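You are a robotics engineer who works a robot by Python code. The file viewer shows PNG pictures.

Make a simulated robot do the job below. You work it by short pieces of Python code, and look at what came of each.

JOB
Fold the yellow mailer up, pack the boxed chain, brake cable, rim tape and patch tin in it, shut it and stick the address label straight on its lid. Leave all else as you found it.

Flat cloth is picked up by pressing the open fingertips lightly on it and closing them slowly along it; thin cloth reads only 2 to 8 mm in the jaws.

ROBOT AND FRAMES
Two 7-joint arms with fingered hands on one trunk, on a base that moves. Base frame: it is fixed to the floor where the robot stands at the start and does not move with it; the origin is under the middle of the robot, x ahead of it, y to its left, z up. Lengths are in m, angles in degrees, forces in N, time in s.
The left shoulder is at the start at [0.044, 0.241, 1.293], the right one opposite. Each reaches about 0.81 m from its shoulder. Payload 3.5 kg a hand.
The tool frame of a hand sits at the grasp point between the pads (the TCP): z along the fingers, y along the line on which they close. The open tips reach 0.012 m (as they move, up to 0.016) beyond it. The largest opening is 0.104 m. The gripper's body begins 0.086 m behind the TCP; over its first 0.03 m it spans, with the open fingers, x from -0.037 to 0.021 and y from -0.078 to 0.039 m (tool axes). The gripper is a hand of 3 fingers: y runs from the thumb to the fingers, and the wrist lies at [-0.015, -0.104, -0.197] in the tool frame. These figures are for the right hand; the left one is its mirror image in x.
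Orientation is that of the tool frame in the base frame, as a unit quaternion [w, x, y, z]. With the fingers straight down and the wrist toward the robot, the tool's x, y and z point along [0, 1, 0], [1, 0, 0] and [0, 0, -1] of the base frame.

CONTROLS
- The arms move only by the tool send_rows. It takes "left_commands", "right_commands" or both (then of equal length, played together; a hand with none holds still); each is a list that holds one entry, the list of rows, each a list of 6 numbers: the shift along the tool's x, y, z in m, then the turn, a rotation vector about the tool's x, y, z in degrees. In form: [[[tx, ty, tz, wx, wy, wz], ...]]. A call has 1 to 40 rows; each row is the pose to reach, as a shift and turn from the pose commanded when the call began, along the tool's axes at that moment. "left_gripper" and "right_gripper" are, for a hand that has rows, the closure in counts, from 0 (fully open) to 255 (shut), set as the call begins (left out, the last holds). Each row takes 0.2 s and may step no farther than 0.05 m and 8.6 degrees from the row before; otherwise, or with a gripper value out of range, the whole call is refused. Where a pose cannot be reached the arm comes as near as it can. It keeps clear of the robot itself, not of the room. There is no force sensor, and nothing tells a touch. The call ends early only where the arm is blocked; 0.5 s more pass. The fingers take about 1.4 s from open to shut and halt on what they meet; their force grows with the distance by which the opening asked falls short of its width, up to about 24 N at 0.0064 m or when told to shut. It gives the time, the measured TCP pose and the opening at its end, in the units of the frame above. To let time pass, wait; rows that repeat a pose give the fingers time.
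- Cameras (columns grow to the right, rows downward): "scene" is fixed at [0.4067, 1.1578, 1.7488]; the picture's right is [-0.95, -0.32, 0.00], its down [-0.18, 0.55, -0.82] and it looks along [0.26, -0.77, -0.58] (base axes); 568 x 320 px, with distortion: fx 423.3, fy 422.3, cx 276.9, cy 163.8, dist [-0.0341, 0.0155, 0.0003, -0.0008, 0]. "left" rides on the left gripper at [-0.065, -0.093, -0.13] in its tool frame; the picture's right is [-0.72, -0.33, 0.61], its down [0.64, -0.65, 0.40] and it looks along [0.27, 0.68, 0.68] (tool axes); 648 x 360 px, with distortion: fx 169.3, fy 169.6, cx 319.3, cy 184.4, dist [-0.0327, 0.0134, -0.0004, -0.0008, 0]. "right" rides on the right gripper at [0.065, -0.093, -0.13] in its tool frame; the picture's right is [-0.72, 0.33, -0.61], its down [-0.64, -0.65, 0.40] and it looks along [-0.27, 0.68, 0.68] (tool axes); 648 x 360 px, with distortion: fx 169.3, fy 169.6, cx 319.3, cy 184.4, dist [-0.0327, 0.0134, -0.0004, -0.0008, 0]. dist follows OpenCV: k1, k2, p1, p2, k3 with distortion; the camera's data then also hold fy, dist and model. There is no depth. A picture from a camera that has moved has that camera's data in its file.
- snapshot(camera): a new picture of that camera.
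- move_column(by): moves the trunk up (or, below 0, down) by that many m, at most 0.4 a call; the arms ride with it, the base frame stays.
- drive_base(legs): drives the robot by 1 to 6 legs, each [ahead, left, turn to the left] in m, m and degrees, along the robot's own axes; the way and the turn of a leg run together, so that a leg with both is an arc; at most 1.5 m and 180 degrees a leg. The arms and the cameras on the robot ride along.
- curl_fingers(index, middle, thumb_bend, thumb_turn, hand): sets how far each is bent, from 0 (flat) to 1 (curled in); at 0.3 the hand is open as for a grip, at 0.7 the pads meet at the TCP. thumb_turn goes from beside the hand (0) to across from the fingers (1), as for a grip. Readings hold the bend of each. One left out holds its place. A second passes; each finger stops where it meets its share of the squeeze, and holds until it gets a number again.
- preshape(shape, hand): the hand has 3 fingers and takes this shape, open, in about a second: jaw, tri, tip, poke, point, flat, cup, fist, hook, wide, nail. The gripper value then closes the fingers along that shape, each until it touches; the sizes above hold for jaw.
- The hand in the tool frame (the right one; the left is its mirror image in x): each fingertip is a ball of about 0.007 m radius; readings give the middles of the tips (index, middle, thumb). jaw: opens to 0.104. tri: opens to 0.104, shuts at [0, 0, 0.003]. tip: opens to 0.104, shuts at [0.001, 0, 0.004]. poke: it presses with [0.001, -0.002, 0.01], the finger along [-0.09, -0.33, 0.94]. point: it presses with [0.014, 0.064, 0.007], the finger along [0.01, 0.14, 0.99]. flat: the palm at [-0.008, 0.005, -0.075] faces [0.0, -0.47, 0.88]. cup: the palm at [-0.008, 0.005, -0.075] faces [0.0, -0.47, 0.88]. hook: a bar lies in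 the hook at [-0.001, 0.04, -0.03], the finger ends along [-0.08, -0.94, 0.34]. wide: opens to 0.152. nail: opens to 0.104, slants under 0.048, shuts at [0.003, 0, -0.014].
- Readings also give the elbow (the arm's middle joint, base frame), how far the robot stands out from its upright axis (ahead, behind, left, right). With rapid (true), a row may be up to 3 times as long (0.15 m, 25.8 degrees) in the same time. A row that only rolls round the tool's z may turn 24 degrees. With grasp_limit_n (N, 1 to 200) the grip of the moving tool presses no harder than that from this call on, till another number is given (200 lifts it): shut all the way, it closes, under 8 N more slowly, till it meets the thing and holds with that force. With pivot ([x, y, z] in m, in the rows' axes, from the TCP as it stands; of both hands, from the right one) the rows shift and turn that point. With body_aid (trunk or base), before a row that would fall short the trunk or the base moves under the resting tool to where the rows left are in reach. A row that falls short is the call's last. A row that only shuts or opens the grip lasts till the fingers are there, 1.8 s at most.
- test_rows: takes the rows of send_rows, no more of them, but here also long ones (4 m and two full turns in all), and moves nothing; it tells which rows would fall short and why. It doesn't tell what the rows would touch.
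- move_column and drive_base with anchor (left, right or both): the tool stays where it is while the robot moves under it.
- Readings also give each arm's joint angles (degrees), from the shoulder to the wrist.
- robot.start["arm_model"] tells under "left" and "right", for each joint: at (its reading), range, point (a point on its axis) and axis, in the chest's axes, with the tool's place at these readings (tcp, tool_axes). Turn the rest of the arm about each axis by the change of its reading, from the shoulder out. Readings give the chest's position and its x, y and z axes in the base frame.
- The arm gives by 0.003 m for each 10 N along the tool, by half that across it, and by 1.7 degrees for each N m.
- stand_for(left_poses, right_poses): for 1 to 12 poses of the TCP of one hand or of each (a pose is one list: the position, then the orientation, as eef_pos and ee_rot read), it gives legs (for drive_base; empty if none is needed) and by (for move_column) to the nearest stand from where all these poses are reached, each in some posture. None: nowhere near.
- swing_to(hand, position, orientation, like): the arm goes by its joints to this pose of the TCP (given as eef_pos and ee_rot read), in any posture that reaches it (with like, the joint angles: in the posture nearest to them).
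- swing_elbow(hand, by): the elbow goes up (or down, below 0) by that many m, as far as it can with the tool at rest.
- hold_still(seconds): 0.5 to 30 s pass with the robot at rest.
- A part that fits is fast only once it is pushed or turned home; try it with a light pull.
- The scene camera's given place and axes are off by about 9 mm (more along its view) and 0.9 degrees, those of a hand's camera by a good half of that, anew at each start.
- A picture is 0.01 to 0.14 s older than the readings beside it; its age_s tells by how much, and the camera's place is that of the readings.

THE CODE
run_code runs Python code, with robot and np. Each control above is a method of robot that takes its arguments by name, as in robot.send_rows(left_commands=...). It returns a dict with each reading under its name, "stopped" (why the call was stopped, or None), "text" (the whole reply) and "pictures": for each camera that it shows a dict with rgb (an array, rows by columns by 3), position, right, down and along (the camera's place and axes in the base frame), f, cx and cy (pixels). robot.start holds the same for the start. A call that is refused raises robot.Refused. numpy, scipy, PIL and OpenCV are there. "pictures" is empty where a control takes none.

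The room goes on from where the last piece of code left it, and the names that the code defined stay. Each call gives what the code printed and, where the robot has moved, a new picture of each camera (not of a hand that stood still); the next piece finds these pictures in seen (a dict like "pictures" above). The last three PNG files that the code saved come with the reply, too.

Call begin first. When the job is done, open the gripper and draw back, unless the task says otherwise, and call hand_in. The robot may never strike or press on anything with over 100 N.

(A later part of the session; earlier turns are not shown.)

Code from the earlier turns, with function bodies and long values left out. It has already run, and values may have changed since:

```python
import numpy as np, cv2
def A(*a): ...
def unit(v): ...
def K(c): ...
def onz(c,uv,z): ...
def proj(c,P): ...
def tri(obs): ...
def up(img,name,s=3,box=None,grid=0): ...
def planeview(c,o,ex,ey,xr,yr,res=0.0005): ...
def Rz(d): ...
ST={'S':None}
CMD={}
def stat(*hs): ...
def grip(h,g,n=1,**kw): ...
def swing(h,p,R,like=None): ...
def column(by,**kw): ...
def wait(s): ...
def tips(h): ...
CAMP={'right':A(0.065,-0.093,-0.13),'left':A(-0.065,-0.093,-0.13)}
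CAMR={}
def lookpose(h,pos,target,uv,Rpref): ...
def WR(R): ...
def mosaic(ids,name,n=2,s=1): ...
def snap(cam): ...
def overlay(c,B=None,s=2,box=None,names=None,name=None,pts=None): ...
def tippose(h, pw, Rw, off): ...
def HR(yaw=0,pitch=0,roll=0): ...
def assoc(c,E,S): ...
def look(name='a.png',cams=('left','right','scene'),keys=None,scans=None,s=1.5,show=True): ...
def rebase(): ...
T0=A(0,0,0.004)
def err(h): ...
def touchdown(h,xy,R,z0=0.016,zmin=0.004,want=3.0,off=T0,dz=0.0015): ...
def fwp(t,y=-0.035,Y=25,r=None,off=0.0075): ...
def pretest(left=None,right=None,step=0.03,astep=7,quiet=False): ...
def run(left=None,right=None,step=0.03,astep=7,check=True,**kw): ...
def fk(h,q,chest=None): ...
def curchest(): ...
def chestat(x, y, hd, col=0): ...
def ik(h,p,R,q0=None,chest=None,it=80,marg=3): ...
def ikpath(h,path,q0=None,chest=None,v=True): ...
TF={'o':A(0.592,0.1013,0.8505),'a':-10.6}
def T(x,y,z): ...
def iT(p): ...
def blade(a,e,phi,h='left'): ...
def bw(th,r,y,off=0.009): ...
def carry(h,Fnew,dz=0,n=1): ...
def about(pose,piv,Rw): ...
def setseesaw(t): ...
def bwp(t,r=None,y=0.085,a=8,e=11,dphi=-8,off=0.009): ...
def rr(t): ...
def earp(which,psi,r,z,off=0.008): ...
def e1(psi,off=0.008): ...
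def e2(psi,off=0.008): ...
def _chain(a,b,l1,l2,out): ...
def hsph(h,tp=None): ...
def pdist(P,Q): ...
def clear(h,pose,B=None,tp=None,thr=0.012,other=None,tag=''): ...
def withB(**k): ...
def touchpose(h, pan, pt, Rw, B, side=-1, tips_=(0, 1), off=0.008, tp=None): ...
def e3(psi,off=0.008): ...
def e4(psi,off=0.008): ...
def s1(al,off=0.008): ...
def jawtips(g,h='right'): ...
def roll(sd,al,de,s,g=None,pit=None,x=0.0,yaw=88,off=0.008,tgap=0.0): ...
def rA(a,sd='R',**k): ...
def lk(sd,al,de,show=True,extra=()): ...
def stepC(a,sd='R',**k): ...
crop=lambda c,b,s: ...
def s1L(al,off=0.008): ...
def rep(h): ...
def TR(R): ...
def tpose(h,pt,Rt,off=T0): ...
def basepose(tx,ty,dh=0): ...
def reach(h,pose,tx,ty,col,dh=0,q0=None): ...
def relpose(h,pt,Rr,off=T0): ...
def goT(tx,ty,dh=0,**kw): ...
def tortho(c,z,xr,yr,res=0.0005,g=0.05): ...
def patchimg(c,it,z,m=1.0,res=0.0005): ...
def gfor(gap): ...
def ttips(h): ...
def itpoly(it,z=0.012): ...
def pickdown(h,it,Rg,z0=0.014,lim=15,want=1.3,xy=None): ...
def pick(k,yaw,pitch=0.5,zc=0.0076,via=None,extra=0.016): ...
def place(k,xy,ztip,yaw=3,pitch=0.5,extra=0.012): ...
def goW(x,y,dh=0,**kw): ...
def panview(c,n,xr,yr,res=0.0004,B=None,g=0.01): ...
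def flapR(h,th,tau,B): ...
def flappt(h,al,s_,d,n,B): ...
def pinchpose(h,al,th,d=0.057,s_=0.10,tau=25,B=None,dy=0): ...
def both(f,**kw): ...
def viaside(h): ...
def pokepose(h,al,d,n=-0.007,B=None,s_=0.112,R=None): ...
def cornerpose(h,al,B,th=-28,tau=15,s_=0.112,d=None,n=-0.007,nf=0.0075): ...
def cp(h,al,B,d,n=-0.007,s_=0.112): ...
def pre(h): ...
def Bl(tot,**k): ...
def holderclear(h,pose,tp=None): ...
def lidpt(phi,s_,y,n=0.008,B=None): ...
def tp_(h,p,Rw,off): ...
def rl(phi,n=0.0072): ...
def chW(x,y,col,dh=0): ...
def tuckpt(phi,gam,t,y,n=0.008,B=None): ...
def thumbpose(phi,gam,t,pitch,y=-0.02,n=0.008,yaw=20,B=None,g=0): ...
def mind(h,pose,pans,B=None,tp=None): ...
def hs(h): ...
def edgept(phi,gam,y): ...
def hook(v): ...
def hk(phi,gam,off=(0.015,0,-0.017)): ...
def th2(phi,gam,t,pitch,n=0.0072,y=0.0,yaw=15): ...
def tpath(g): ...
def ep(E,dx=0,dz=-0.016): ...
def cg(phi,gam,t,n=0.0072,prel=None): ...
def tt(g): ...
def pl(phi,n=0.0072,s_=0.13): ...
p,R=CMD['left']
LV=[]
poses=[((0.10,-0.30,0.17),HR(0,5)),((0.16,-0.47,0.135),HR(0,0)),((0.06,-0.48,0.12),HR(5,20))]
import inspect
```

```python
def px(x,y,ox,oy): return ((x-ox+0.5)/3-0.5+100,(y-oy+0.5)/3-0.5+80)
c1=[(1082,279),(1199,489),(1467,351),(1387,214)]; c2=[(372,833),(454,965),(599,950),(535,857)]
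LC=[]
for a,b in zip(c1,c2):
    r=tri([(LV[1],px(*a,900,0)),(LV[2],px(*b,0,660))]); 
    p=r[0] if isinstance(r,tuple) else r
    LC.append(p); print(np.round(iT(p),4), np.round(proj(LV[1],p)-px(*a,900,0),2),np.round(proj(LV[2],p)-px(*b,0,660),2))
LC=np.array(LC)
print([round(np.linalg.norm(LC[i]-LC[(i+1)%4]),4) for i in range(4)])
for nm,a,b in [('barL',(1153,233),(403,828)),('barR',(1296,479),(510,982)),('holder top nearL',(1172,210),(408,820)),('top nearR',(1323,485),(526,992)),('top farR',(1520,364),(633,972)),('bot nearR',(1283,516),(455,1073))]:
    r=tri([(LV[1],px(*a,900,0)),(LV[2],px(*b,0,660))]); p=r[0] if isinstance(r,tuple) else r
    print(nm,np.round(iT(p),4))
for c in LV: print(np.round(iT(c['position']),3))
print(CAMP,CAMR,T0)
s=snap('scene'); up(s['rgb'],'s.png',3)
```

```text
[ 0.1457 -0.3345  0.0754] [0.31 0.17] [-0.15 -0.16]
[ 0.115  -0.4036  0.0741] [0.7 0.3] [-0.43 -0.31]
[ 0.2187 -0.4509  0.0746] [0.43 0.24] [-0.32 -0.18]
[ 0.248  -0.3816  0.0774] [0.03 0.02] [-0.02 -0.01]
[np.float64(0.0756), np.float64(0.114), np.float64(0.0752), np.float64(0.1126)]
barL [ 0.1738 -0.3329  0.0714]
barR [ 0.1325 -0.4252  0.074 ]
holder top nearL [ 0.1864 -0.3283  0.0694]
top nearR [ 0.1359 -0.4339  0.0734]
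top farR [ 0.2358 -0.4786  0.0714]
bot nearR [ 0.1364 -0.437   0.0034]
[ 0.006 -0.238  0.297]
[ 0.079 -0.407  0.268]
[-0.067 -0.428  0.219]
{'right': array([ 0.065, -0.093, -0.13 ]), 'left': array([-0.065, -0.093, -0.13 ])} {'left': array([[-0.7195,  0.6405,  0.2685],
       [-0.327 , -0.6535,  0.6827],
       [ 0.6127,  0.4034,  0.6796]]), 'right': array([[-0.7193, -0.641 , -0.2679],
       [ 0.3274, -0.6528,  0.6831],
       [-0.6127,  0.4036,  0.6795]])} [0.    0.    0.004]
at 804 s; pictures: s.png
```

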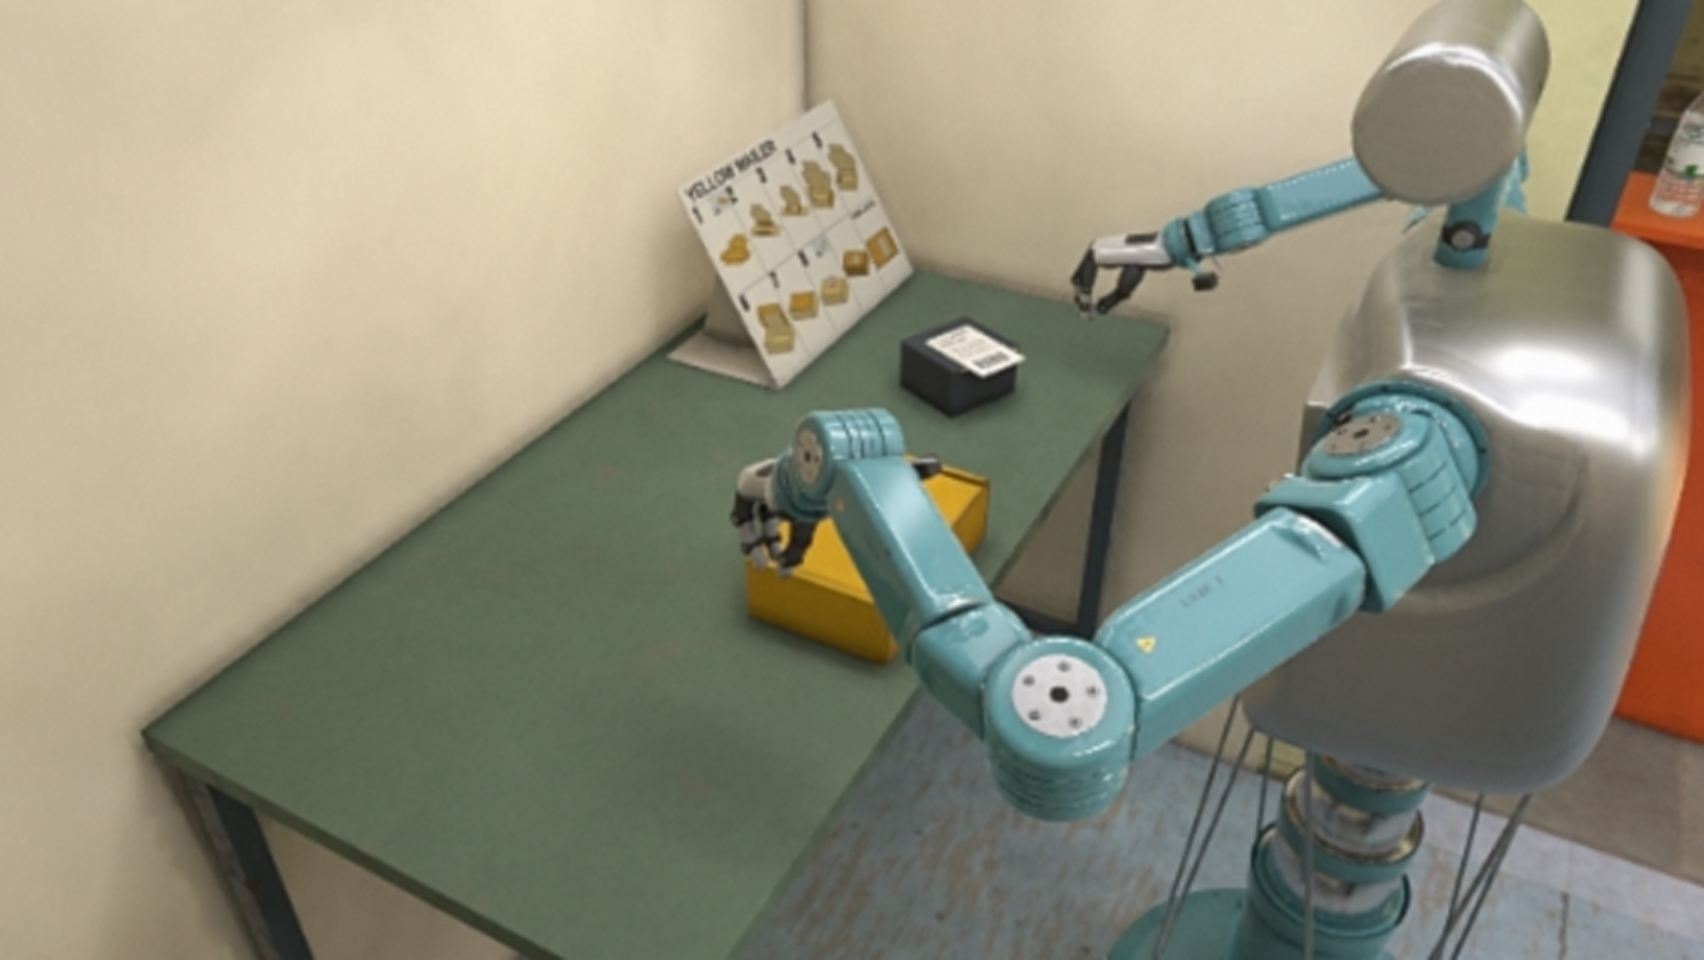

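```python
L0=iT(LC); ne=(L0[0]+L0[1])/2; fe=(L0[2]+L0[3])/2; ld=unit((fe-ne)*A(1,1,0)); lyaw=np.degrees(np.arctan2(ld[1],ld[0])); print(ne,fe,lyaw)
def tclear(h,pose,tp=None):
    nm,P,r=hsph(h,tp);P=iT(pose[0]+P@pose[1].T)
    d=np.hypot(np.maximum(0,-P[:,0]),np.maximum(0,P[:,2]))-r;i=d.argmin();return nm[i],round(d[i],3)
nm,P,r=hsph('right',jawtips(200))
for a,b,c in zip(nm,P,r): print(a,np.round(b,3),c)
for pit in (55,60,65,70,75):
    ps=tpose('right',ne+0.011*ld,HR(lyaw,pit))
    print(pit,tclear('right',ps,jawtips(190)))
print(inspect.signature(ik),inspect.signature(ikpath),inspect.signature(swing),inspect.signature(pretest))
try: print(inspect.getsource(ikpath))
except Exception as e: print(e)
hs('right');hs('left')
```

```text
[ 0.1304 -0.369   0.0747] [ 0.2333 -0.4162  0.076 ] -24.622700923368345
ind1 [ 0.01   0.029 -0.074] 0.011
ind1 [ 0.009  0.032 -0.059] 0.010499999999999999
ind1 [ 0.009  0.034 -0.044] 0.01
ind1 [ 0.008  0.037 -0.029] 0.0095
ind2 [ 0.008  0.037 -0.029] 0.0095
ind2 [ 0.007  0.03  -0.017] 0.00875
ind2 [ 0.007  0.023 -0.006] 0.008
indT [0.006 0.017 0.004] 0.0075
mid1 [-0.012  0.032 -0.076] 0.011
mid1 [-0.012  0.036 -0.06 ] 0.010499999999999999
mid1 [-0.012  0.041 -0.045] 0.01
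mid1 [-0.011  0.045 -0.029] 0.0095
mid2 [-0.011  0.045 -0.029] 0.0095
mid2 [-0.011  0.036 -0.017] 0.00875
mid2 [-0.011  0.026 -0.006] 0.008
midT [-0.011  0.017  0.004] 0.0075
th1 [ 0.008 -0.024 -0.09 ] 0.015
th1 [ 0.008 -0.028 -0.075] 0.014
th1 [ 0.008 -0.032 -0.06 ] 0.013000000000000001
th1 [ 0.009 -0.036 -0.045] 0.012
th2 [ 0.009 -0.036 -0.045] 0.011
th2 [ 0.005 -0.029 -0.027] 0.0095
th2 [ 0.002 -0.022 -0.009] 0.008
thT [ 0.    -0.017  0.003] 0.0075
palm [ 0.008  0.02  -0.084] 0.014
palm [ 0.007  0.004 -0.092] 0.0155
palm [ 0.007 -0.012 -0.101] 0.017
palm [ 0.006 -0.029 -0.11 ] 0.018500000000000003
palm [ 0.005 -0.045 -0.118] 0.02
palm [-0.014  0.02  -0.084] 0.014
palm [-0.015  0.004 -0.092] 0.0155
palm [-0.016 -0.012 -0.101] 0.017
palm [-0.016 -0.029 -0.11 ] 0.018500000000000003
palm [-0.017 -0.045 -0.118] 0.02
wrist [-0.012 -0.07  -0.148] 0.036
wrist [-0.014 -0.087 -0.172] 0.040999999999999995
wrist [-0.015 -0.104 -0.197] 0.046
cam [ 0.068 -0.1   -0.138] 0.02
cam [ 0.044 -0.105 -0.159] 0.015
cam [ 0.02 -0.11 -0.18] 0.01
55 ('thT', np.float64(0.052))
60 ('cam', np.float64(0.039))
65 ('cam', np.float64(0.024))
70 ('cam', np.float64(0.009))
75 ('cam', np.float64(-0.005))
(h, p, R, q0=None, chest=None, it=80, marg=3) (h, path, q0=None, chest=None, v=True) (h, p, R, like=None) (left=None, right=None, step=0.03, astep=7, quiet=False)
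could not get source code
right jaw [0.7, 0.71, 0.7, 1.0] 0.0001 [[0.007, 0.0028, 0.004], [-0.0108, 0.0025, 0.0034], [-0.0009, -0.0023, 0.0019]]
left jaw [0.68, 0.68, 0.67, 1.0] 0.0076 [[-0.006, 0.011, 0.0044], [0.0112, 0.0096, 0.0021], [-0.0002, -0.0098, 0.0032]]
at 804 s; pictures: none, as the robot has not moved
```

```python
PIT=65
Rg=HR(lyaw,PIT)
pre=[tpose('right',(0.03,-0.44,0.17),HR(-5,35)),tpose('right',ne-0.06*ld+A(0,0,0.05),Rg),tpose('right',ne-0.045*ld,Rg),tpose('right',ne+0.011*ld,Rg),tpose('right',ne-0.02*ld+A(0,0,0.08),Rg)]
print(ikpath('right',pre))
print(pretest(right=pre))
for p in pre: print(tclear('right',p),holderclear('right',p))
print(iT(CMD['left'][0]), np.round(Rz(-TF['a'])@CMD['left'][1],2))
```

```text
right [ 71.  97. -94. 140. -14. -49. 102.] err 0.000 elb [-0.49 -0.62  0.38] wr [-0.29 -0.45  0.28]
right [  58.   48. -104.  118.  -51. -110.  109.] err 0.000 elb [-0.31 -0.52  0.24] wr [-0.26 -0.28  0.12]
right [  54.   45. -104.  106.  -51. -107.  117.] err 0.000 elb [-0.31 -0.51  0.22] wr [-0.25 -0.28  0.07]
right [  57.   44. -102.   97.  -47.  -98.  121.] err 0.000 elb [-0.3  -0.51  0.23] wr [-0.2  -0.31  0.07]
right [  63.   51. -101.  117.  -45. -103.  109.] err 0.000 elb [-0.31 -0.53  0.26] wr [-0.22 -0.29  0.15]
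(array([  62.9084,   51.3045, -100.5925,  117.077 ,  -45.2456, -103.2967,  108.835 ]), 0.00017742424528552496)
True
('thT', np.float64(0.163)) ('indT', np.float64(0.087))
('cam', np.float64(0.087)) ('thT', np.float64(0.027))
('cam', np.float64(0.038)) ('ind2', np.float64(-0.008))
('cam', np.float64(0.024)) ('th1', np.float64(-0.013))
('cam', np.float64(0.105)) ('th1', np.float64(0.05))
[0.1167 0.2242 0.1728] [[ 0.4   0.91  0.09]
 [ 0.92 -0.39 -0.03]
 [ 0.    0.09 -1.  ]]
at 804 s; pictures: scene
```

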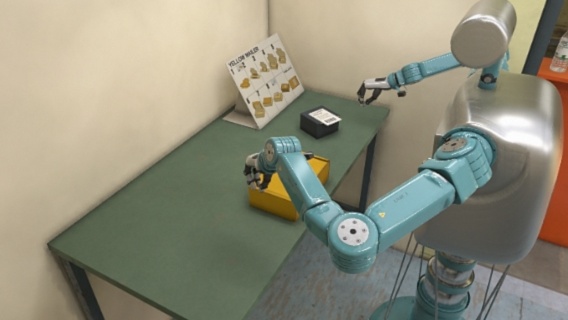

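```python
print([j['range'] for j in robot.start['arm_model']['right']['joints']] if 'joints' in robot.start['arm_model']['right'] else robot.start['arm_model']['right'])
run(right=pre[:3],rg=170,step=0.025,astep=7)
wait(0.5)
rep(); hs('right')
# left camera view pose
for cp in [(0.20,-0.16,0.26),(0.18,-0.12,0.27),(0.16,-0.1,0.25)]:
  for uv in [(230,150),(200,180),(420,130),(440,180)]:
    for yw in (-40,-70):
        ps=lookpose('left',T(*cp),T(0.14,-0.375,0.075),uv,TR(HR(yw,20)))
        q,e=ik('left',*ps)[:2]
        print(cp,uv,yw,np.round(iT(ps[0]),2),np.round(q),round(e,3),np.round((Rz(-TF['a'])@ps[1])[:,2],2))
```

```text
{'at': [24.87, 5.25, -11.1, 131.89, 2.13, -115.17, 13.01], 'range': [[-66.0, 170.0], [-23.0, 147.0], [-147.0, 147.0], [2.0, 144.0], [-164.0, 164.0], [-115.0, 115.0], [-172.0, 172.0]], 'point': [[0.02, -0.1735, 0.0], [0.02, -0.2405, 0.0], [0.0579, -0.2488, -0.0817], [0.1721, -0.2626, -0.2611], [0.2329, -0.2427, -0.1928], [0.3065, -0.2042, -0.0227], [0.3425, -0.2041, -0.0643]], 'axis': [[0.0, -1.0, 0.0], [-0.9073, 0.0, -0.4205], [0.4187, -0.0916, -0.9035], [0.1369, -0.9772, 0.1625], [0.3887, 0.2039, 0.8985], [0.1706, -0.9743, 0.1472], [0.6542, 0.0003, -0.7563]], 'slides': [False, False, False, False, False, False, False], 'tcp': [0.424, -0.189, -0.2124], 'tool_axes': [[-0.0004, 1.0, 0.0001], [0.9977, 0.0004, 0.0673], [0.0673, 0.0001, -0.9977]]}
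Traceback (most recent call last):
  File "code162", line 4, in <module>
    rep(); hs('right')
    ~~~^^
TypeError: rep() missing 1 required positional argument: 'h'
at 807 s; pictures: scene, right
```

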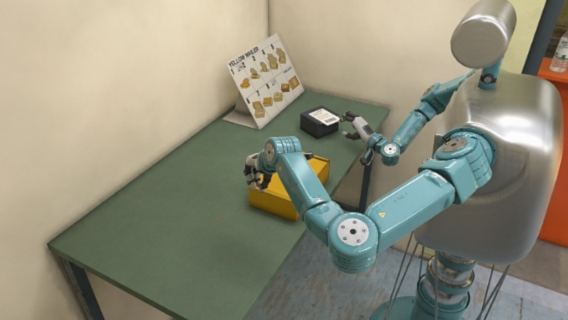

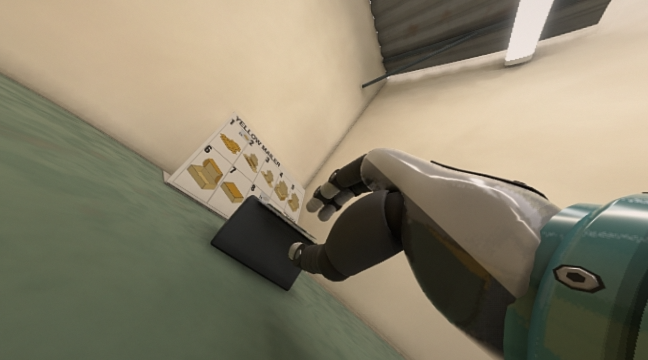

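```python
rep('right'); hs('right')
cR=snap('right'); LV.append(cR)
def mark(c,pts,box,s,col=(255,0,0)):
    im=crop(c,box,s).copy()
    for p in pts:
        u=(np.array(proj(c,p)).ravel()-box[:2]+0.5)*s-0.5
        cv2.circle(im,(int(round(u[0])),int(round(u[1]))),3,col,1)
    return im
mosaic([mark(cR,list(LC)+list(tips('right')),(200,150,380,300),8)],'m.png',1,1)
for cp in [(0.20,-0.16,0.26),(0.16,-0.1,0.25)]:
  for uv in [(230,150),(420,130),(440,180)]:
    for yw in (-40,-70):
        ps=lookpose('left',T(*cp),T(0.14,-0.375,0.075),uv,TR(HR(yw,20)))
        q,e=ik('left',*ps)[:2]
        print(cp,uv,yw,np.round(iT(ps[0]),2),np.round(q),round(e,3),np.round((Rz(-TF['a'])@ps[1])[:,2],2))
```

```text
[ 1.8  0.9 -0.2] 0.033 [[-0.0198, -0.3619, 0.096], [-0.0273, -0.3763, 0.0978], [-0.0427, -0.3569, 0.0531]]
right jaw [0.57, 0.57, 0.57, 1.0] 0.033 [[0.0055, 0.024, 0.0046], [-0.0108, 0.0253, 0.003], [0.0005, -0.0245, 0.0021]]
(0.2, -0.16, 0.26) (230, 150) -40 [ 0.12 -0.2   0.11] [ 83. -17. -67.  24.  99. -95. -48.] 0.152 [-0.62  0.42 -0.66]
(0.2, -0.16, 0.26) (230, 150) -70 [ 0.15 -0.2   0.1 ] [ 87. -20. -72.   9.  94. -93. -69.] 0.147 [-0.4   0.47 -0.79]
(0.2, -0.16, 0.26) (420, 130) -40 [ 0.27 -0.24  0.12] [ 86. -20. -57.   5.  89. -52. -45.] 0.104 [-0.23 -0.13 -0.97]
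(0.2, -0.16, 0.26) (420, 130) -70 [ 0.28 -0.26  0.14] [ 87. -20. -55.   5.  92. -49. -64.] 0.108 [-0.02 -0.17 -0.99]
(0.2, -0.16, 0.26) (440, 180) -40 [ 0.27 -0.26  0.14] [ 84. -20. -49.   5.  94. -47. -44.] 0.097 [-0.26 -0.38 -0.89]
(0.2, -0.16, 0.26) (440, 180) -70 [ 0.27 -0.28  0.16] [ 85. -20. -45.   5.  99. -48. -67.] 0.106 [-0.1  -0.4  -0.91]
(0.16, -0.1, 0.25) (230, 150) -40 [ 0.11 -0.17  0.1 ] [ 85. -20. -66.   5.  99. -94. -66.] 0.097 [-0.53  0.27 -0.81]
(0.16, -0.1, 0.25) (230, 150) -70 [ 0.13 -0.16  0.09] [ 86. -20. -68.   5.  95. -91. -74.] 0.096 [-0.36  0.3  -0.88]
(0.16, -0.1, 0.25) (420, 130) -40 [ 0.25 -0.19  0.13] [ 85. -19. -50.   5.  92. -52. -52.] 0.045 [-0.1  -0.29 -0.95]
(0.16, -0.1, 0.25) (420, 130) -70 [ 0.26 -0.2   0.15] [ 86. -20. -48.   5.  94. -50. -68.] 0.045 [ 0.08 -0.3  -0.95]
(0.16, -0.1, 0.25) (440, 180) -40 [ 0.25 -0.21  0.15] [ 83. -18. -40.   5.  98. -48. -55.] 0.042 [-0.11 -0.52 -0.84]
(0.16, -0.1, 0.25) (440, 180) -70 [ 0.25 -0.23  0.18] [ 85. -20. -37.   5. 102. -50. -76.] 0.046 [ 0.04 -0.53 -0.84]
at 807 s; pictures: m.png
```

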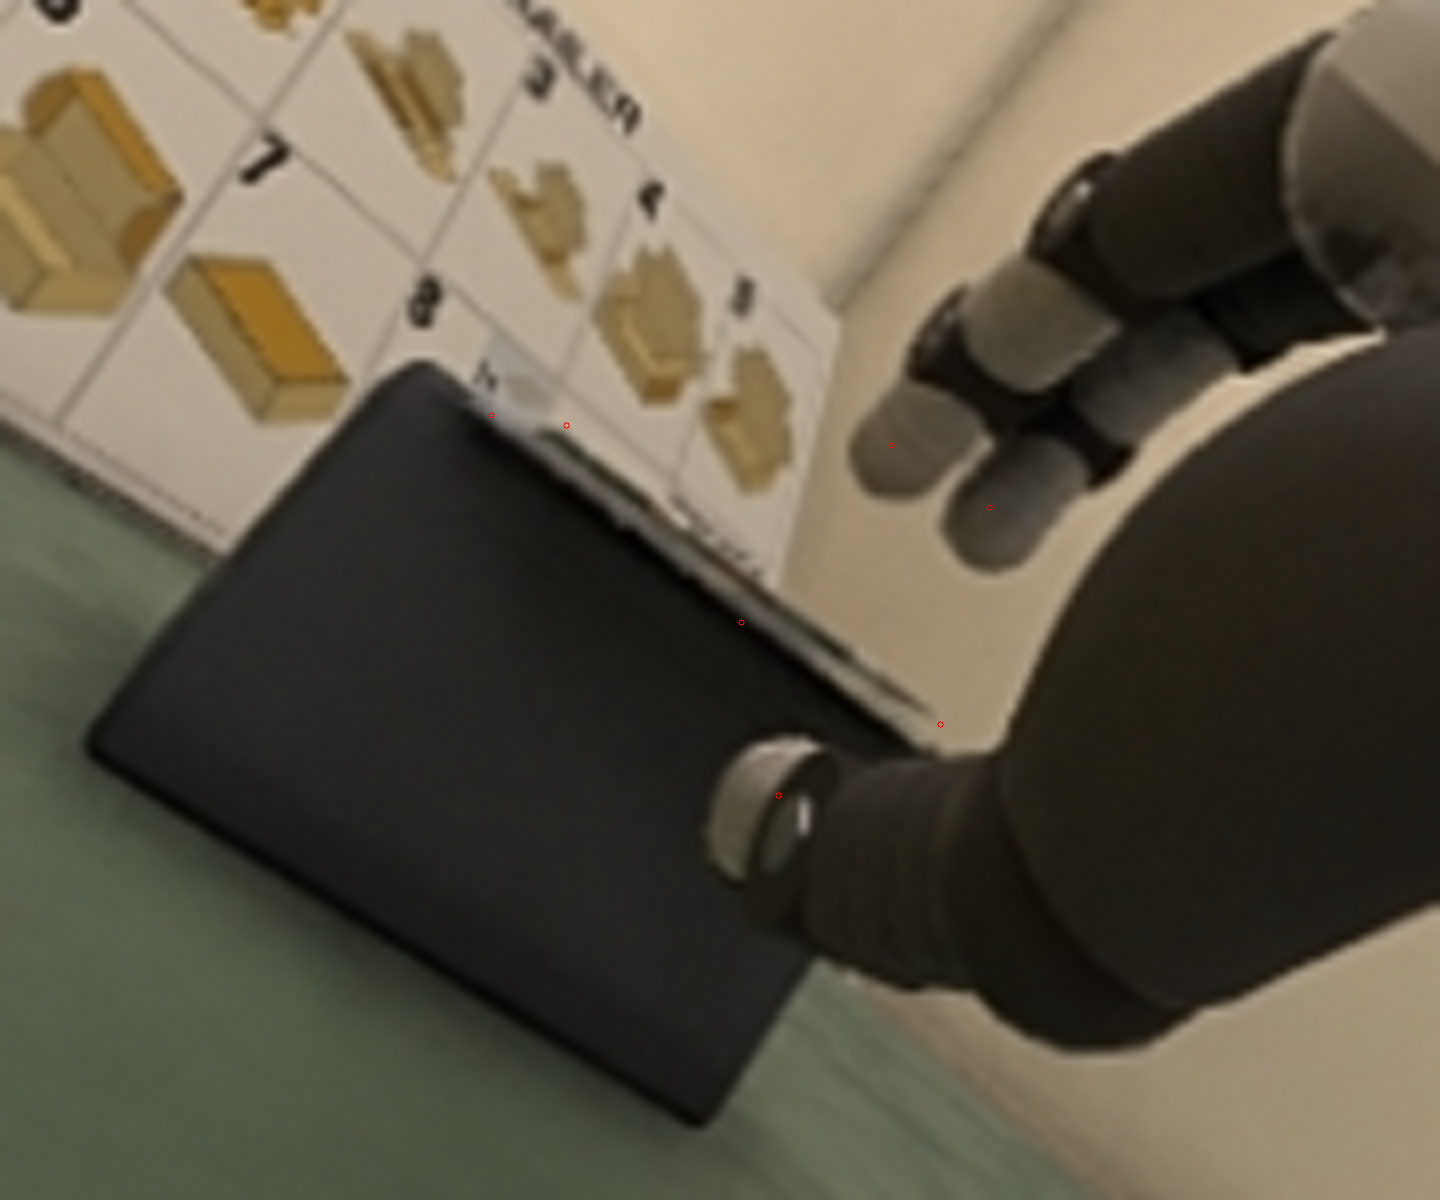

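```python
best=None
for cp in [(0.10,-0.06,0.26),(0.08,-0.04,0.27),(0.08,-0.08,0.27),(0.06,0.0,0.27)]:
  for uv in [(440,180),(420,130),(400,100)]:
    for yw in (-40,-70):
        ps=lookpose('left',T(*cp),T(0.14,-0.375,0.075),uv,TR(HR(yw,20)))
        q,e=ik('left',*ps)[:2]
        if e<0.002: print(cp,uv,yw,np.round(iT(ps[0]),2),np.round(q),round(e,3),np.round((Rz(-TF['a'])@ps[1])[:,2],2))
neg=ne.copy(); neg[2]=0.0748
run(right=[tpose('right',neg-0.01*ld,Rg)],rg=195,step=0.015)
run(right=[tpose('right',neg+0.0125*ld,Rg)],step=0.008)
wait(0.4)
rep('right'); hs('right'); print(np.round(ttips('right')-neg,4)@np.array([ld,np.cross([0,0,1],ld),[0,0,1]]).T)
cR=snap('right')
mosaic([mark(cR,list(LC)+list(tips('right')),(200,150,380,300),8)],'m.png',1,1)
```

```text
(0.1, -0.06, 0.26) (440, 180) -40 [ 0.21 -0.16  0.18] [ 71.   3. -53.  52.  89. -41. -26.] 0.0 [ 0.06 -0.56 -0.83]
(0.1, -0.06, 0.26) (440, 180) -70 [ 0.22 -0.18  0.21] [ 73.   1. -53.  50.  97. -41. -49.] 0.0 [ 0.2  -0.55 -0.81]
(0.1, -0.06, 0.26) (420, 130) -40 [ 0.21 -0.14  0.15] [ 75.   2. -58.  50.  80. -49. -21.] 0.0 [ 0.03 -0.32 -0.95]
(0.1, -0.06, 0.26) (420, 130) -70 [ 0.22 -0.15  0.18] [ 77.   2. -59.  51.  82. -46. -35.] 0.0 [ 0.21 -0.31 -0.93]
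(0.1, -0.06, 0.26) (400, 100) -40 [ 0.21 -0.12  0.14] [ 78.   0. -60.  46.  77. -56. -23.] 0.0 [ 0.01 -0.16 -0.99]
(0.1, -0.06, 0.26) (400, 100) -70 [ 0.22 -0.13  0.16] [ 79.   1. -62.  48.  76. -52. -31.] 0.0 [ 0.18 -0.15 -0.97]
(0.08, -0.04, 0.27) (440, 180) -40 [ 0.2  -0.13  0.19] [ 69.  12. -55.  66.  83. -38. -14.] 0.0 [ 0.1  -0.56 -0.83]
(0.08, -0.04, 0.27) (440, 180) -70 [ 0.2  -0.15  0.22] [ 71.  10. -56.  65.  92. -37. -37.] 0.0 [ 0.24 -0.54 -0.81]
(0.08, -0.04, 0.27) (420, 130) -40 [ 0.2  -0.11  0.17] [ 73.  11. -59.  65.  75. -49. -10.] 0.0 [ 0.07 -0.33 -0.94]
(0.08, -0.04, 0.27) (420, 130) -70 [ 0.21 -0.13  0.19] [ 75.  10. -61.  66.  76. -45. -23.] 0.0 [ 0.24 -0.31 -0.92]
(0.08, -0.04, 0.27) (400, 100) -40 [ 0.19 -0.1   0.15] [ 76.   9. -61.  62.  72. -57. -12.] 0.0 [ 0.03 -0.16 -0.99]
(0.08, -0.04, 0.27) (400, 100) -70 [ 0.2  -0.11  0.17] [ 77.   9. -63.  64.  71. -53. -20.] 0.0 [ 0.21 -0.14 -0.97]
(0.08, -0.08, 0.27) (440, 180) -40 [ 0.2  -0.17  0.19] [ 71.   6. -58.  62.  76. -38.  -8.] 0.0 [ 0.11 -0.51 -0.85]
(0.08, -0.08, 0.27) (440, 180) -70 [ 0.2  -0.19  0.21] [ 74.   4. -59.  60.  86. -36. -32.] 0.0 [ 0.25 -0.49 -0.83]
(0.08, -0.08, 0.27) (420, 130) -40 [ 0.2  -0.15  0.16] [ 75.   5. -61.  60.  69. -50.  -6.] 0.0 [ 0.07 -0.27 -0.96]
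(0.08, -0.08, 0.27) (420, 130) -70 [ 0.21 -0.16  0.19] [ 77.   4. -63.  60.  71. -45. -20.] 0.0 [ 0.25 -0.25 -0.94]
(0.08, -0.08, 0.27) (400, 100) -40 [ 0.19 -0.13  0.15] [ 78.   2. -63.  56.  68. -58.  -8.] 0.0 [ 0.03 -0.11 -0.99]
(0.08, -0.08, 0.27) (400, 100) -70 [ 0.21 -0.14  0.17] [ 80.   2. -64.  58.  67. -53. -17.] 0.0 [ 0.21 -0.09 -0.97]
(0.06, 0.0, 0.27) (440, 180) -40 [ 0.19 -0.1   0.2 ] [ 65.  21. -55.  78.  83. -36. -11.] 0.0 [ 0.14 -0.59 -0.8 ]
(0.06, 0.0, 0.27) (440, 180) -70 [ 0.19 -0.11  0.23] [ 68.  20. -56.  78.  92. -34. -33.] 0.0 [ 0.27 -0.57 -0.77]
(0.06, 0.0, 0.27) (420, 130) -40 [ 0.18 -0.08  0.17] [ 69.  20. -58.  78.  74. -47.  -6.] 0.0 [ 0.1  -0.37 -0.92]
(0.06, 0.0, 0.27) (420, 130) -70 [ 0.19 -0.09  0.2 ] [ 72.  20. -60.  79.  75. -43. -18.] 0.0 [ 0.27 -0.34 -0.9 ]
(0.06, 0.0, 0.27) (400, 100) -40 [ 0.18 -0.06  0.16] [ 72.  19. -60.  76.  72. -56.  -7.] 0.0 [ 0.07 -0.21 -0.98]
(0.06, 0.0, 0.27) (400, 100) -70 [ 0.19 -0.07  0.18] [ 74.  19. -62.  78.  70. -52. -15.] 0.0 [ 0.23 -0.18 -0.96]
Traceback (most recent call last):
  File "code164", line 11, in <module>
    wait(0.4)
    ~~~~^^^^^
Refused: 0.4 is not a number from 0.5 to 30
at 809 s; pictures: scene, right
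```

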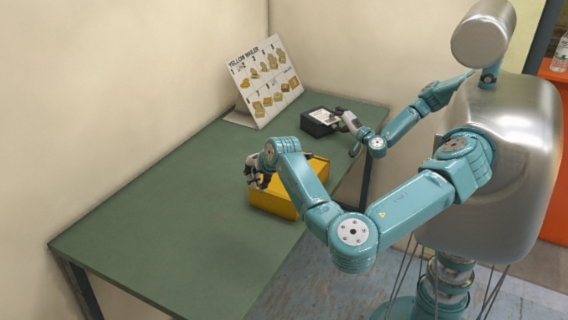

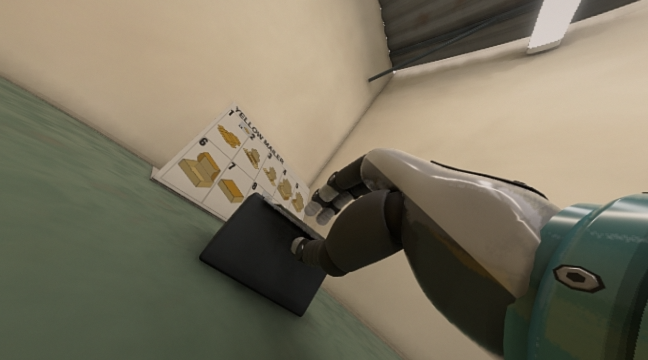

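```python
ps=lookpose('left',T(0.10,-0.06,0.26),T(0.14,-0.375,0.075),(440,180),TR(HR(-40,20)))
path=[tpose('left',(0.16,0.10,0.21),HR(-35,10)),ps]
print(ikpath('left',path))
run(left=path,step=0.03)
rep('right'); hs('right'); LB=np.array([ld,np.cross([0,0,1],ld),[0,0,1]]).T; print(np.round((ttips('right')-neg)@LB,4))
cR=snap('right');cL=snap('left')
mosaic([mark(cR,list(LC)+list(tips('right')),(240,160,380,280),7),mark(cL,list(LC)+list(tips('right')),(370,120,510,240),7)],'m.png',2,1)
```

```text
left [ 72.  43. -54.  99.  65. -65.  13.] err 0.000 elb [-0.27  0.35  0.3 ] wr [-0.07  0.18  0.39]
left [ 70.   3. -52.  52.  88. -41. -26.] err 0.000 elb [-0.21  0.16  0.26] wr [0.03 0.01 0.29]
(array([ 70.2115,   3.    , -51.8137,  51.7742,  88.0824, -41.4281, -25.9609]), 0.00015289834675908135)
[1.2 0.1 0.2] 0.0239 [[0.0292, -0.3852, 0.0926], [0.0226, -0.4005, 0.0921], [0.0107, -0.3828, 0.0569]]
right jaw [0.61, 0.61, 0.61, 1.0] 0.0239 [[0.0055, 0.0192, 0.0035], [-0.0112, 0.0189, 0.0039], [0.0, -0.0207, 0.0025]]
[[ 0.0213  0.006   0.0178]
 [ 0.0215 -0.0107  0.0173]
 [ 0.0034  0.0006 -0.0179]]
at 813 s; pictures: scene, left, m.png
```

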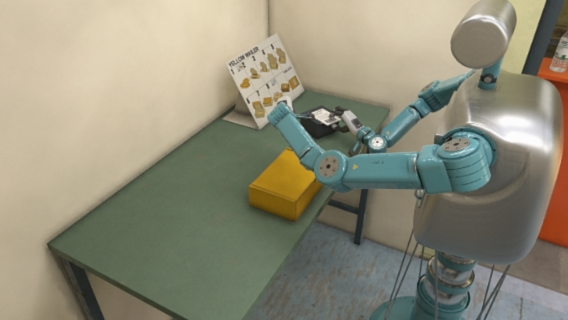

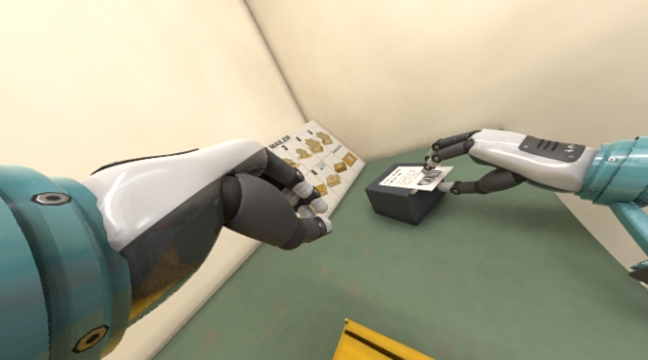

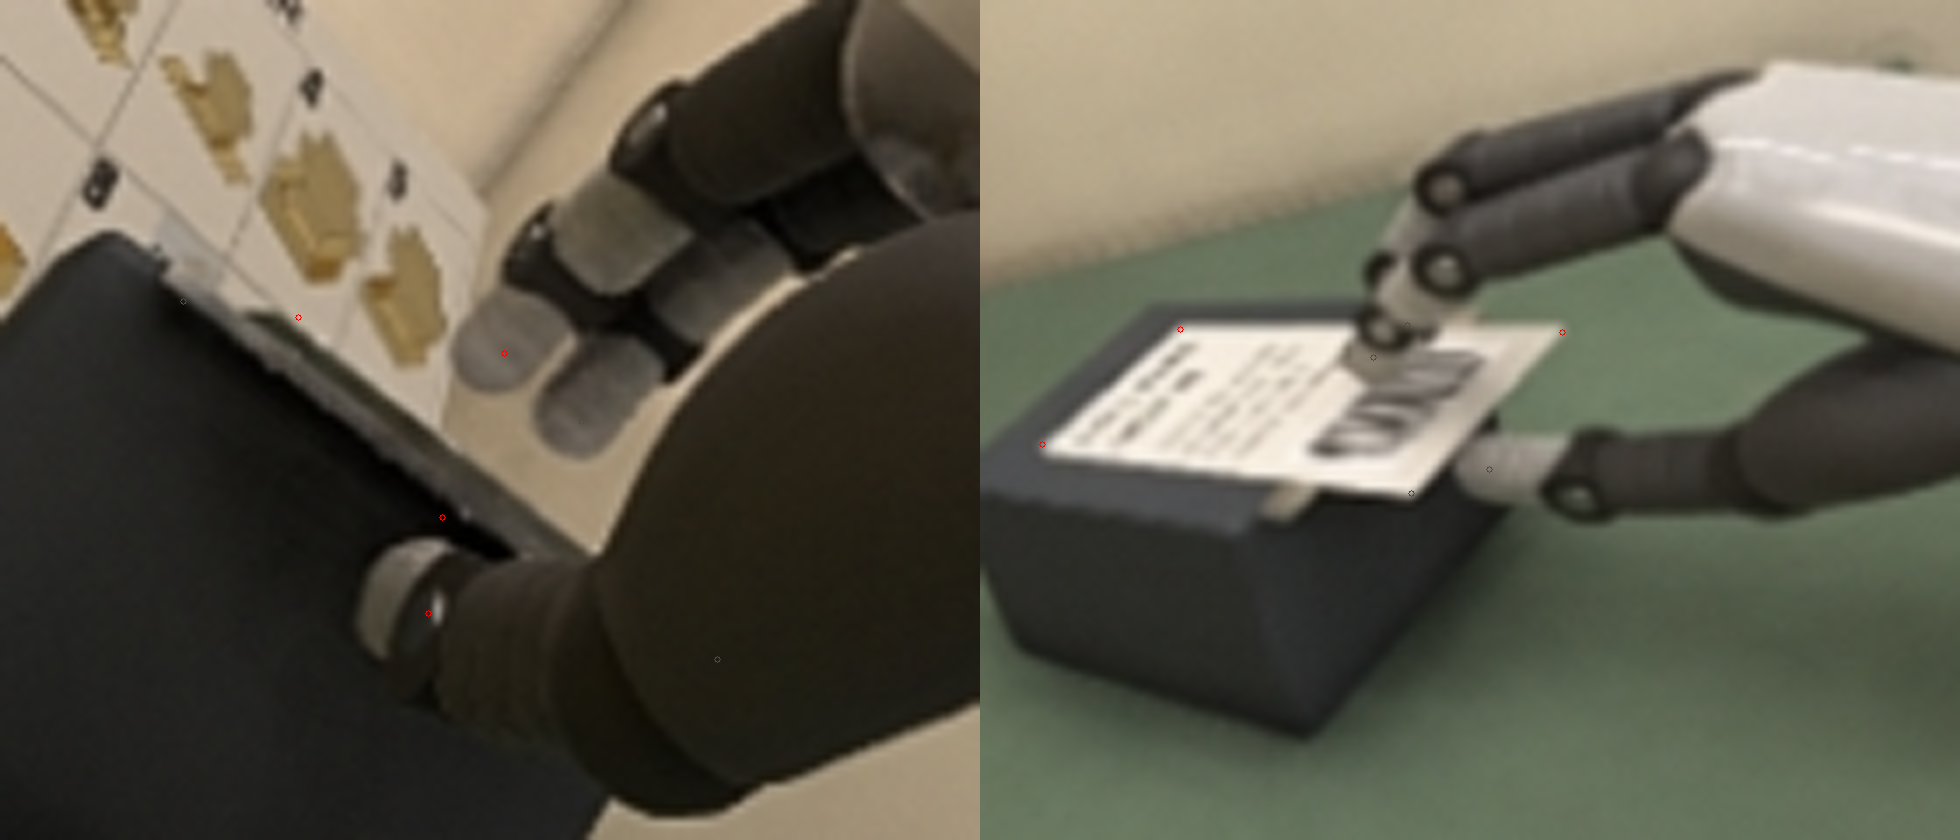

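```python
def enh(im):
    im=im.astype(float); lo,hi=np.percentile(im,1),np.percentile(im,99); return (np.clip((im-lo)/(hi-lo),0,1)**0.7*255).astype(np.uint8)
mosaic([enh(mark(cR,list(LC),(255,185,315,235),15)),enh(mark(LV[3],list(LC),(245,185,305,235),15))],'m.png',2,1)
for d in [A(0.003,0,0),A(0,0.003,0),A(0,0,0.003)]:
    p=T(*(L0[0]+LB@d)); print(d,(np.ravel(proj(cR,p))-np.ravel(proj(cR,LC[0])))*15)
```

```text
[0.003 0.    0.   ] [-11.7152  -0.8631]
[0.    0.003 0.   ] [-41.7576 -32.9373]
[0.    0.    0.003] [ 33.2939 -42.5911]
at 813 s; pictures: m.png
```

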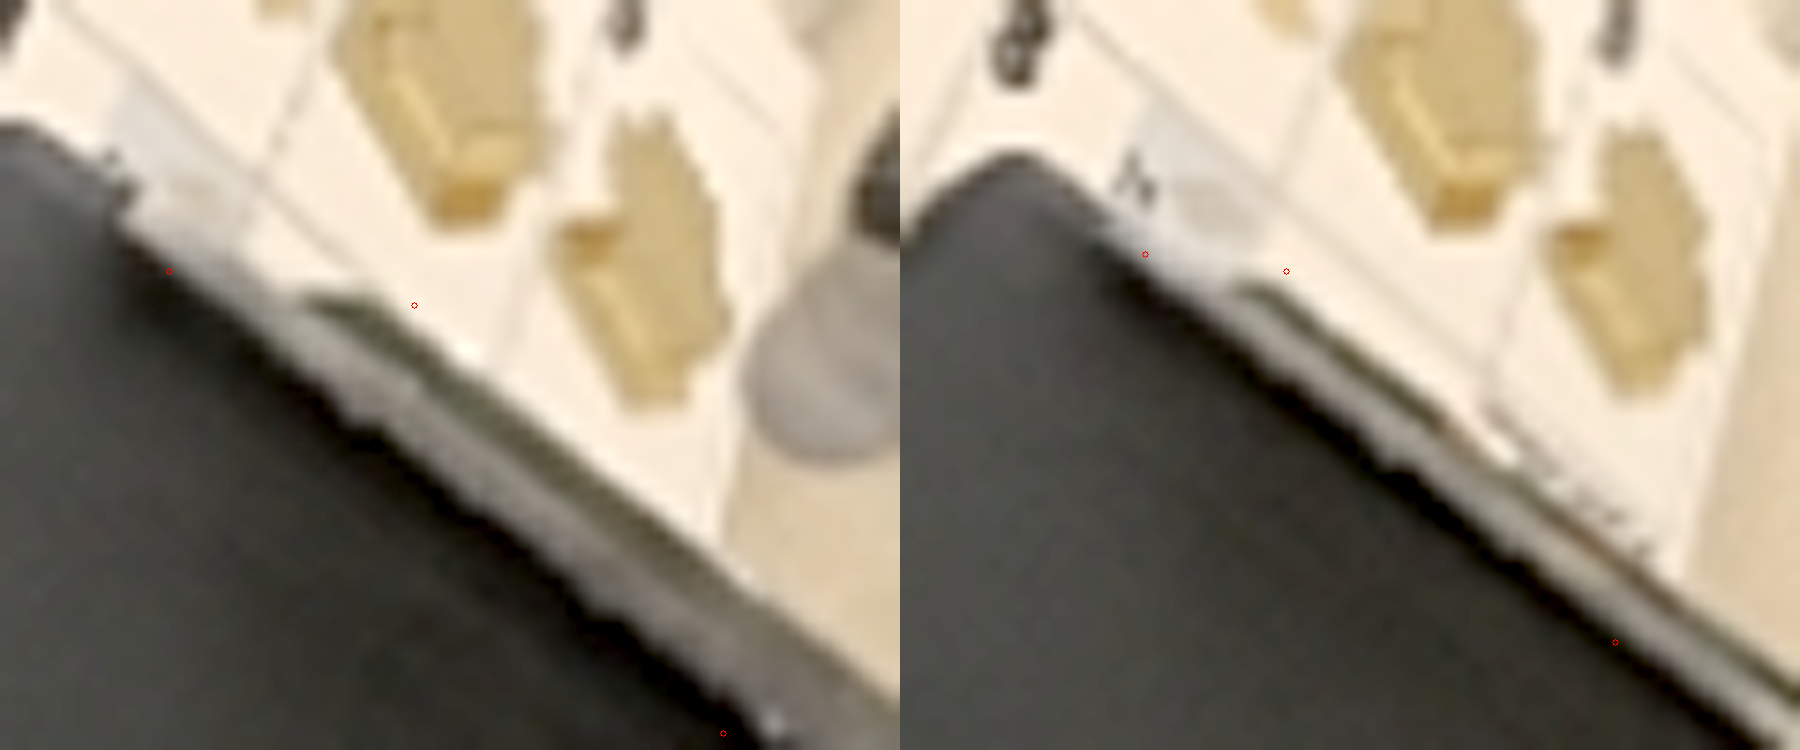

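```python
lat=LB[:,1]
pg=neg+0.0148*ld+0.002*lat+A(0,0,0.0002)
run(right=[tpose('right',pg,Rg)],rg=220,step=0.005)
wait(0.5)
grip('right',255,2,grasp_limit_n=10); wait(1.5)
rep('right'); hs('right'); print(np.round((ttips('right')-neg)@LB,4))
cR=snap('right');cL=snap('left')
mosaic([mark(cR,list(LC)+list(tips('right')),(240,160,380,280),7),mark(cL,list(LC)+list(tips('right')),(360,120,500,240),7)],'m.png',2,1)
```

```text
[ 0.9  0.2 -0.4] 0.0009 [[0.0274, -0.3819, 0.0791], [0.0199, -0.3965, 0.0802], [0.0178, -0.384, 0.0692]]
right jaw [0.7, 0.71, 0.69, 1.0] 0.0009 [[0.0057, 0.0052, 0.0045], [-0.0107, 0.0059, 0.0033], [-0.0002, -0.0071, 0.0016]]
[[ 0.0182  0.0083  0.0043]
 [ 0.0174 -0.0081  0.0054]
 [ 0.0104  0.0024 -0.0056]]
at 817 s; pictures: scene, right, m.png
```

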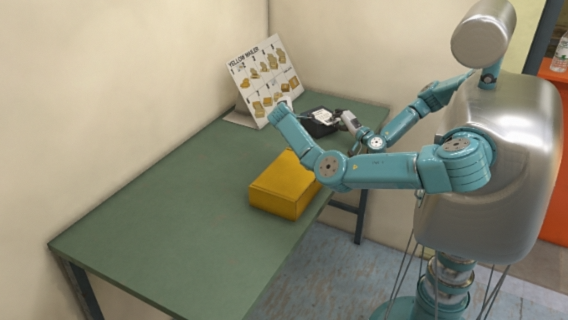

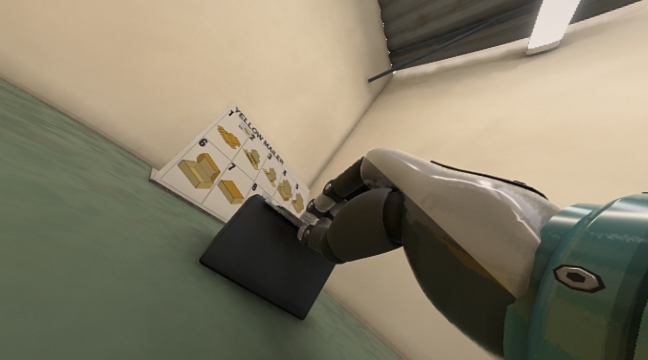

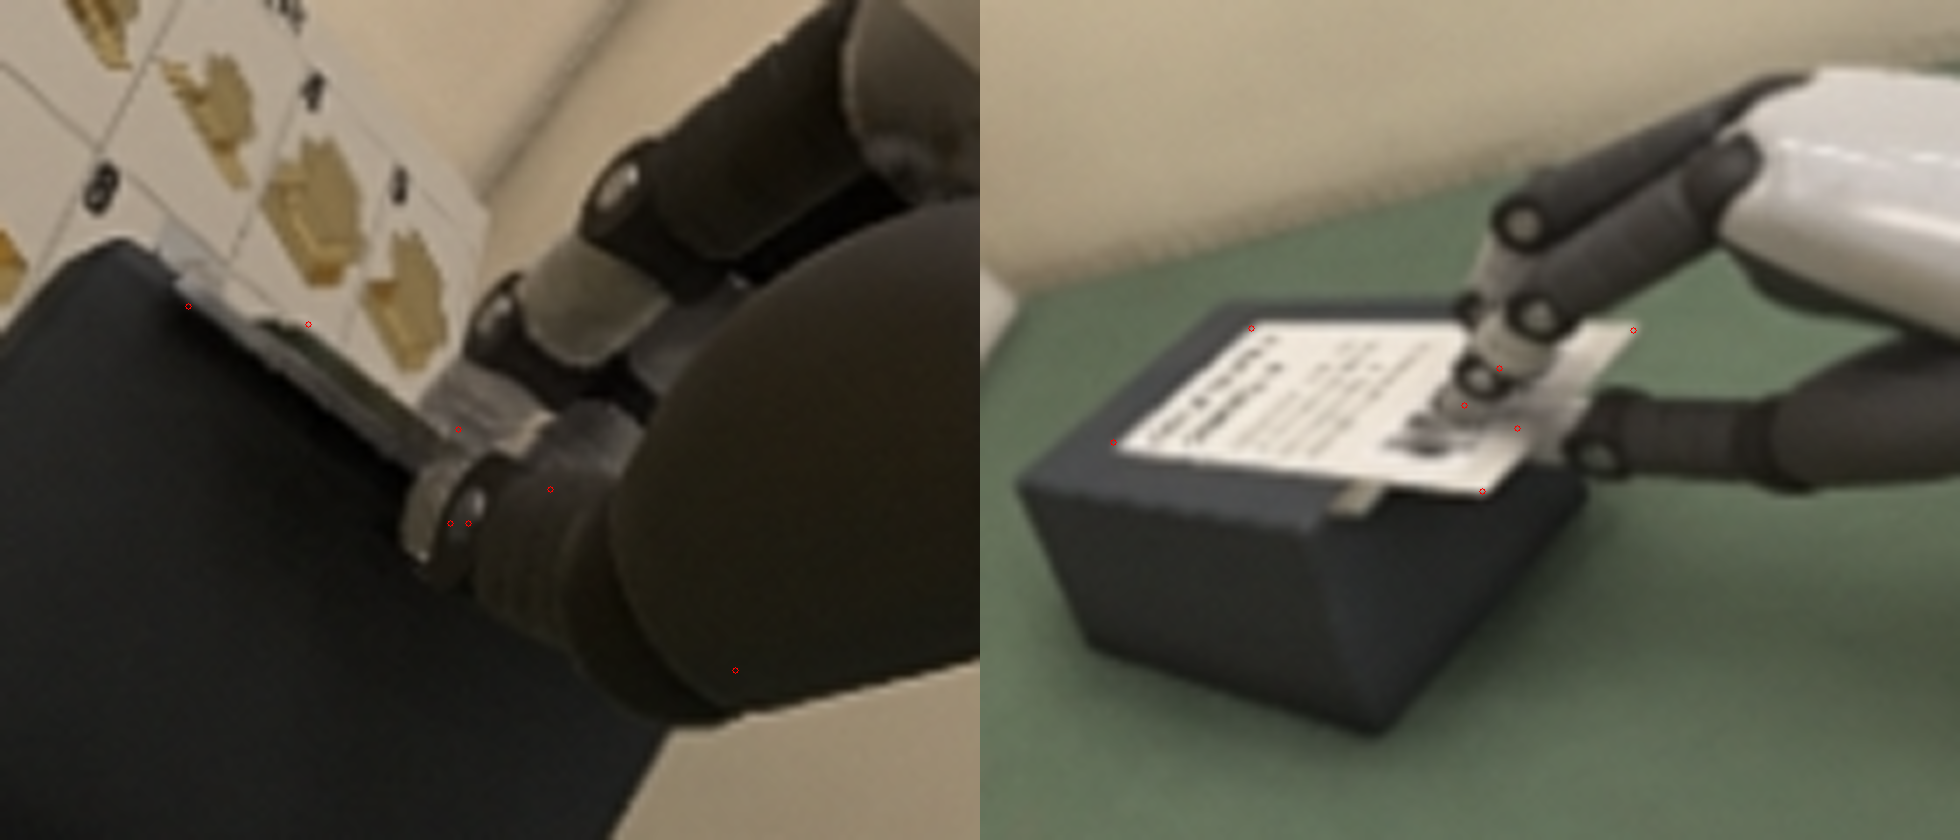

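```python
run(right=[tpose('right',pg-0.012*ld+A(0,0,0.005),Rg)],step=0.003)
wait(0.5)
def lv():
    global cR,cL
    rep('right'); hs('right'); print(np.round((ttips('right')-neg)@LB,4))
    cR=snap('right');cL=snap('left')
    mosaic([mark(cR,list(LC)+list(tips('right')),(200,140,380,294),5),mark(cL,list(LC)+list(tips('right')),(350,100,530,254),5)],'m.png',2,1)
lv()
```

```text
[ 2.  -0.   0.5] 0.0002 [[0.0175, -0.3772, 0.085], [0.01, -0.3918, 0.0861], [0.0079, -0.3793, 0.0751]]
right jaw [0.7, 0.7, 0.69, 1.0] 0.0002 [[0.0057, 0.0052, 0.0045], [-0.0107, 0.0059, 0.0033], [-0.0002, -0.0071, 0.0016]]
[[ 0.0073  0.0085  0.0102]
 [ 0.0065 -0.0079  0.0113]
 [-0.0006  0.0026  0.0003]]
at 818 s; pictures: scene, right, m.png
```

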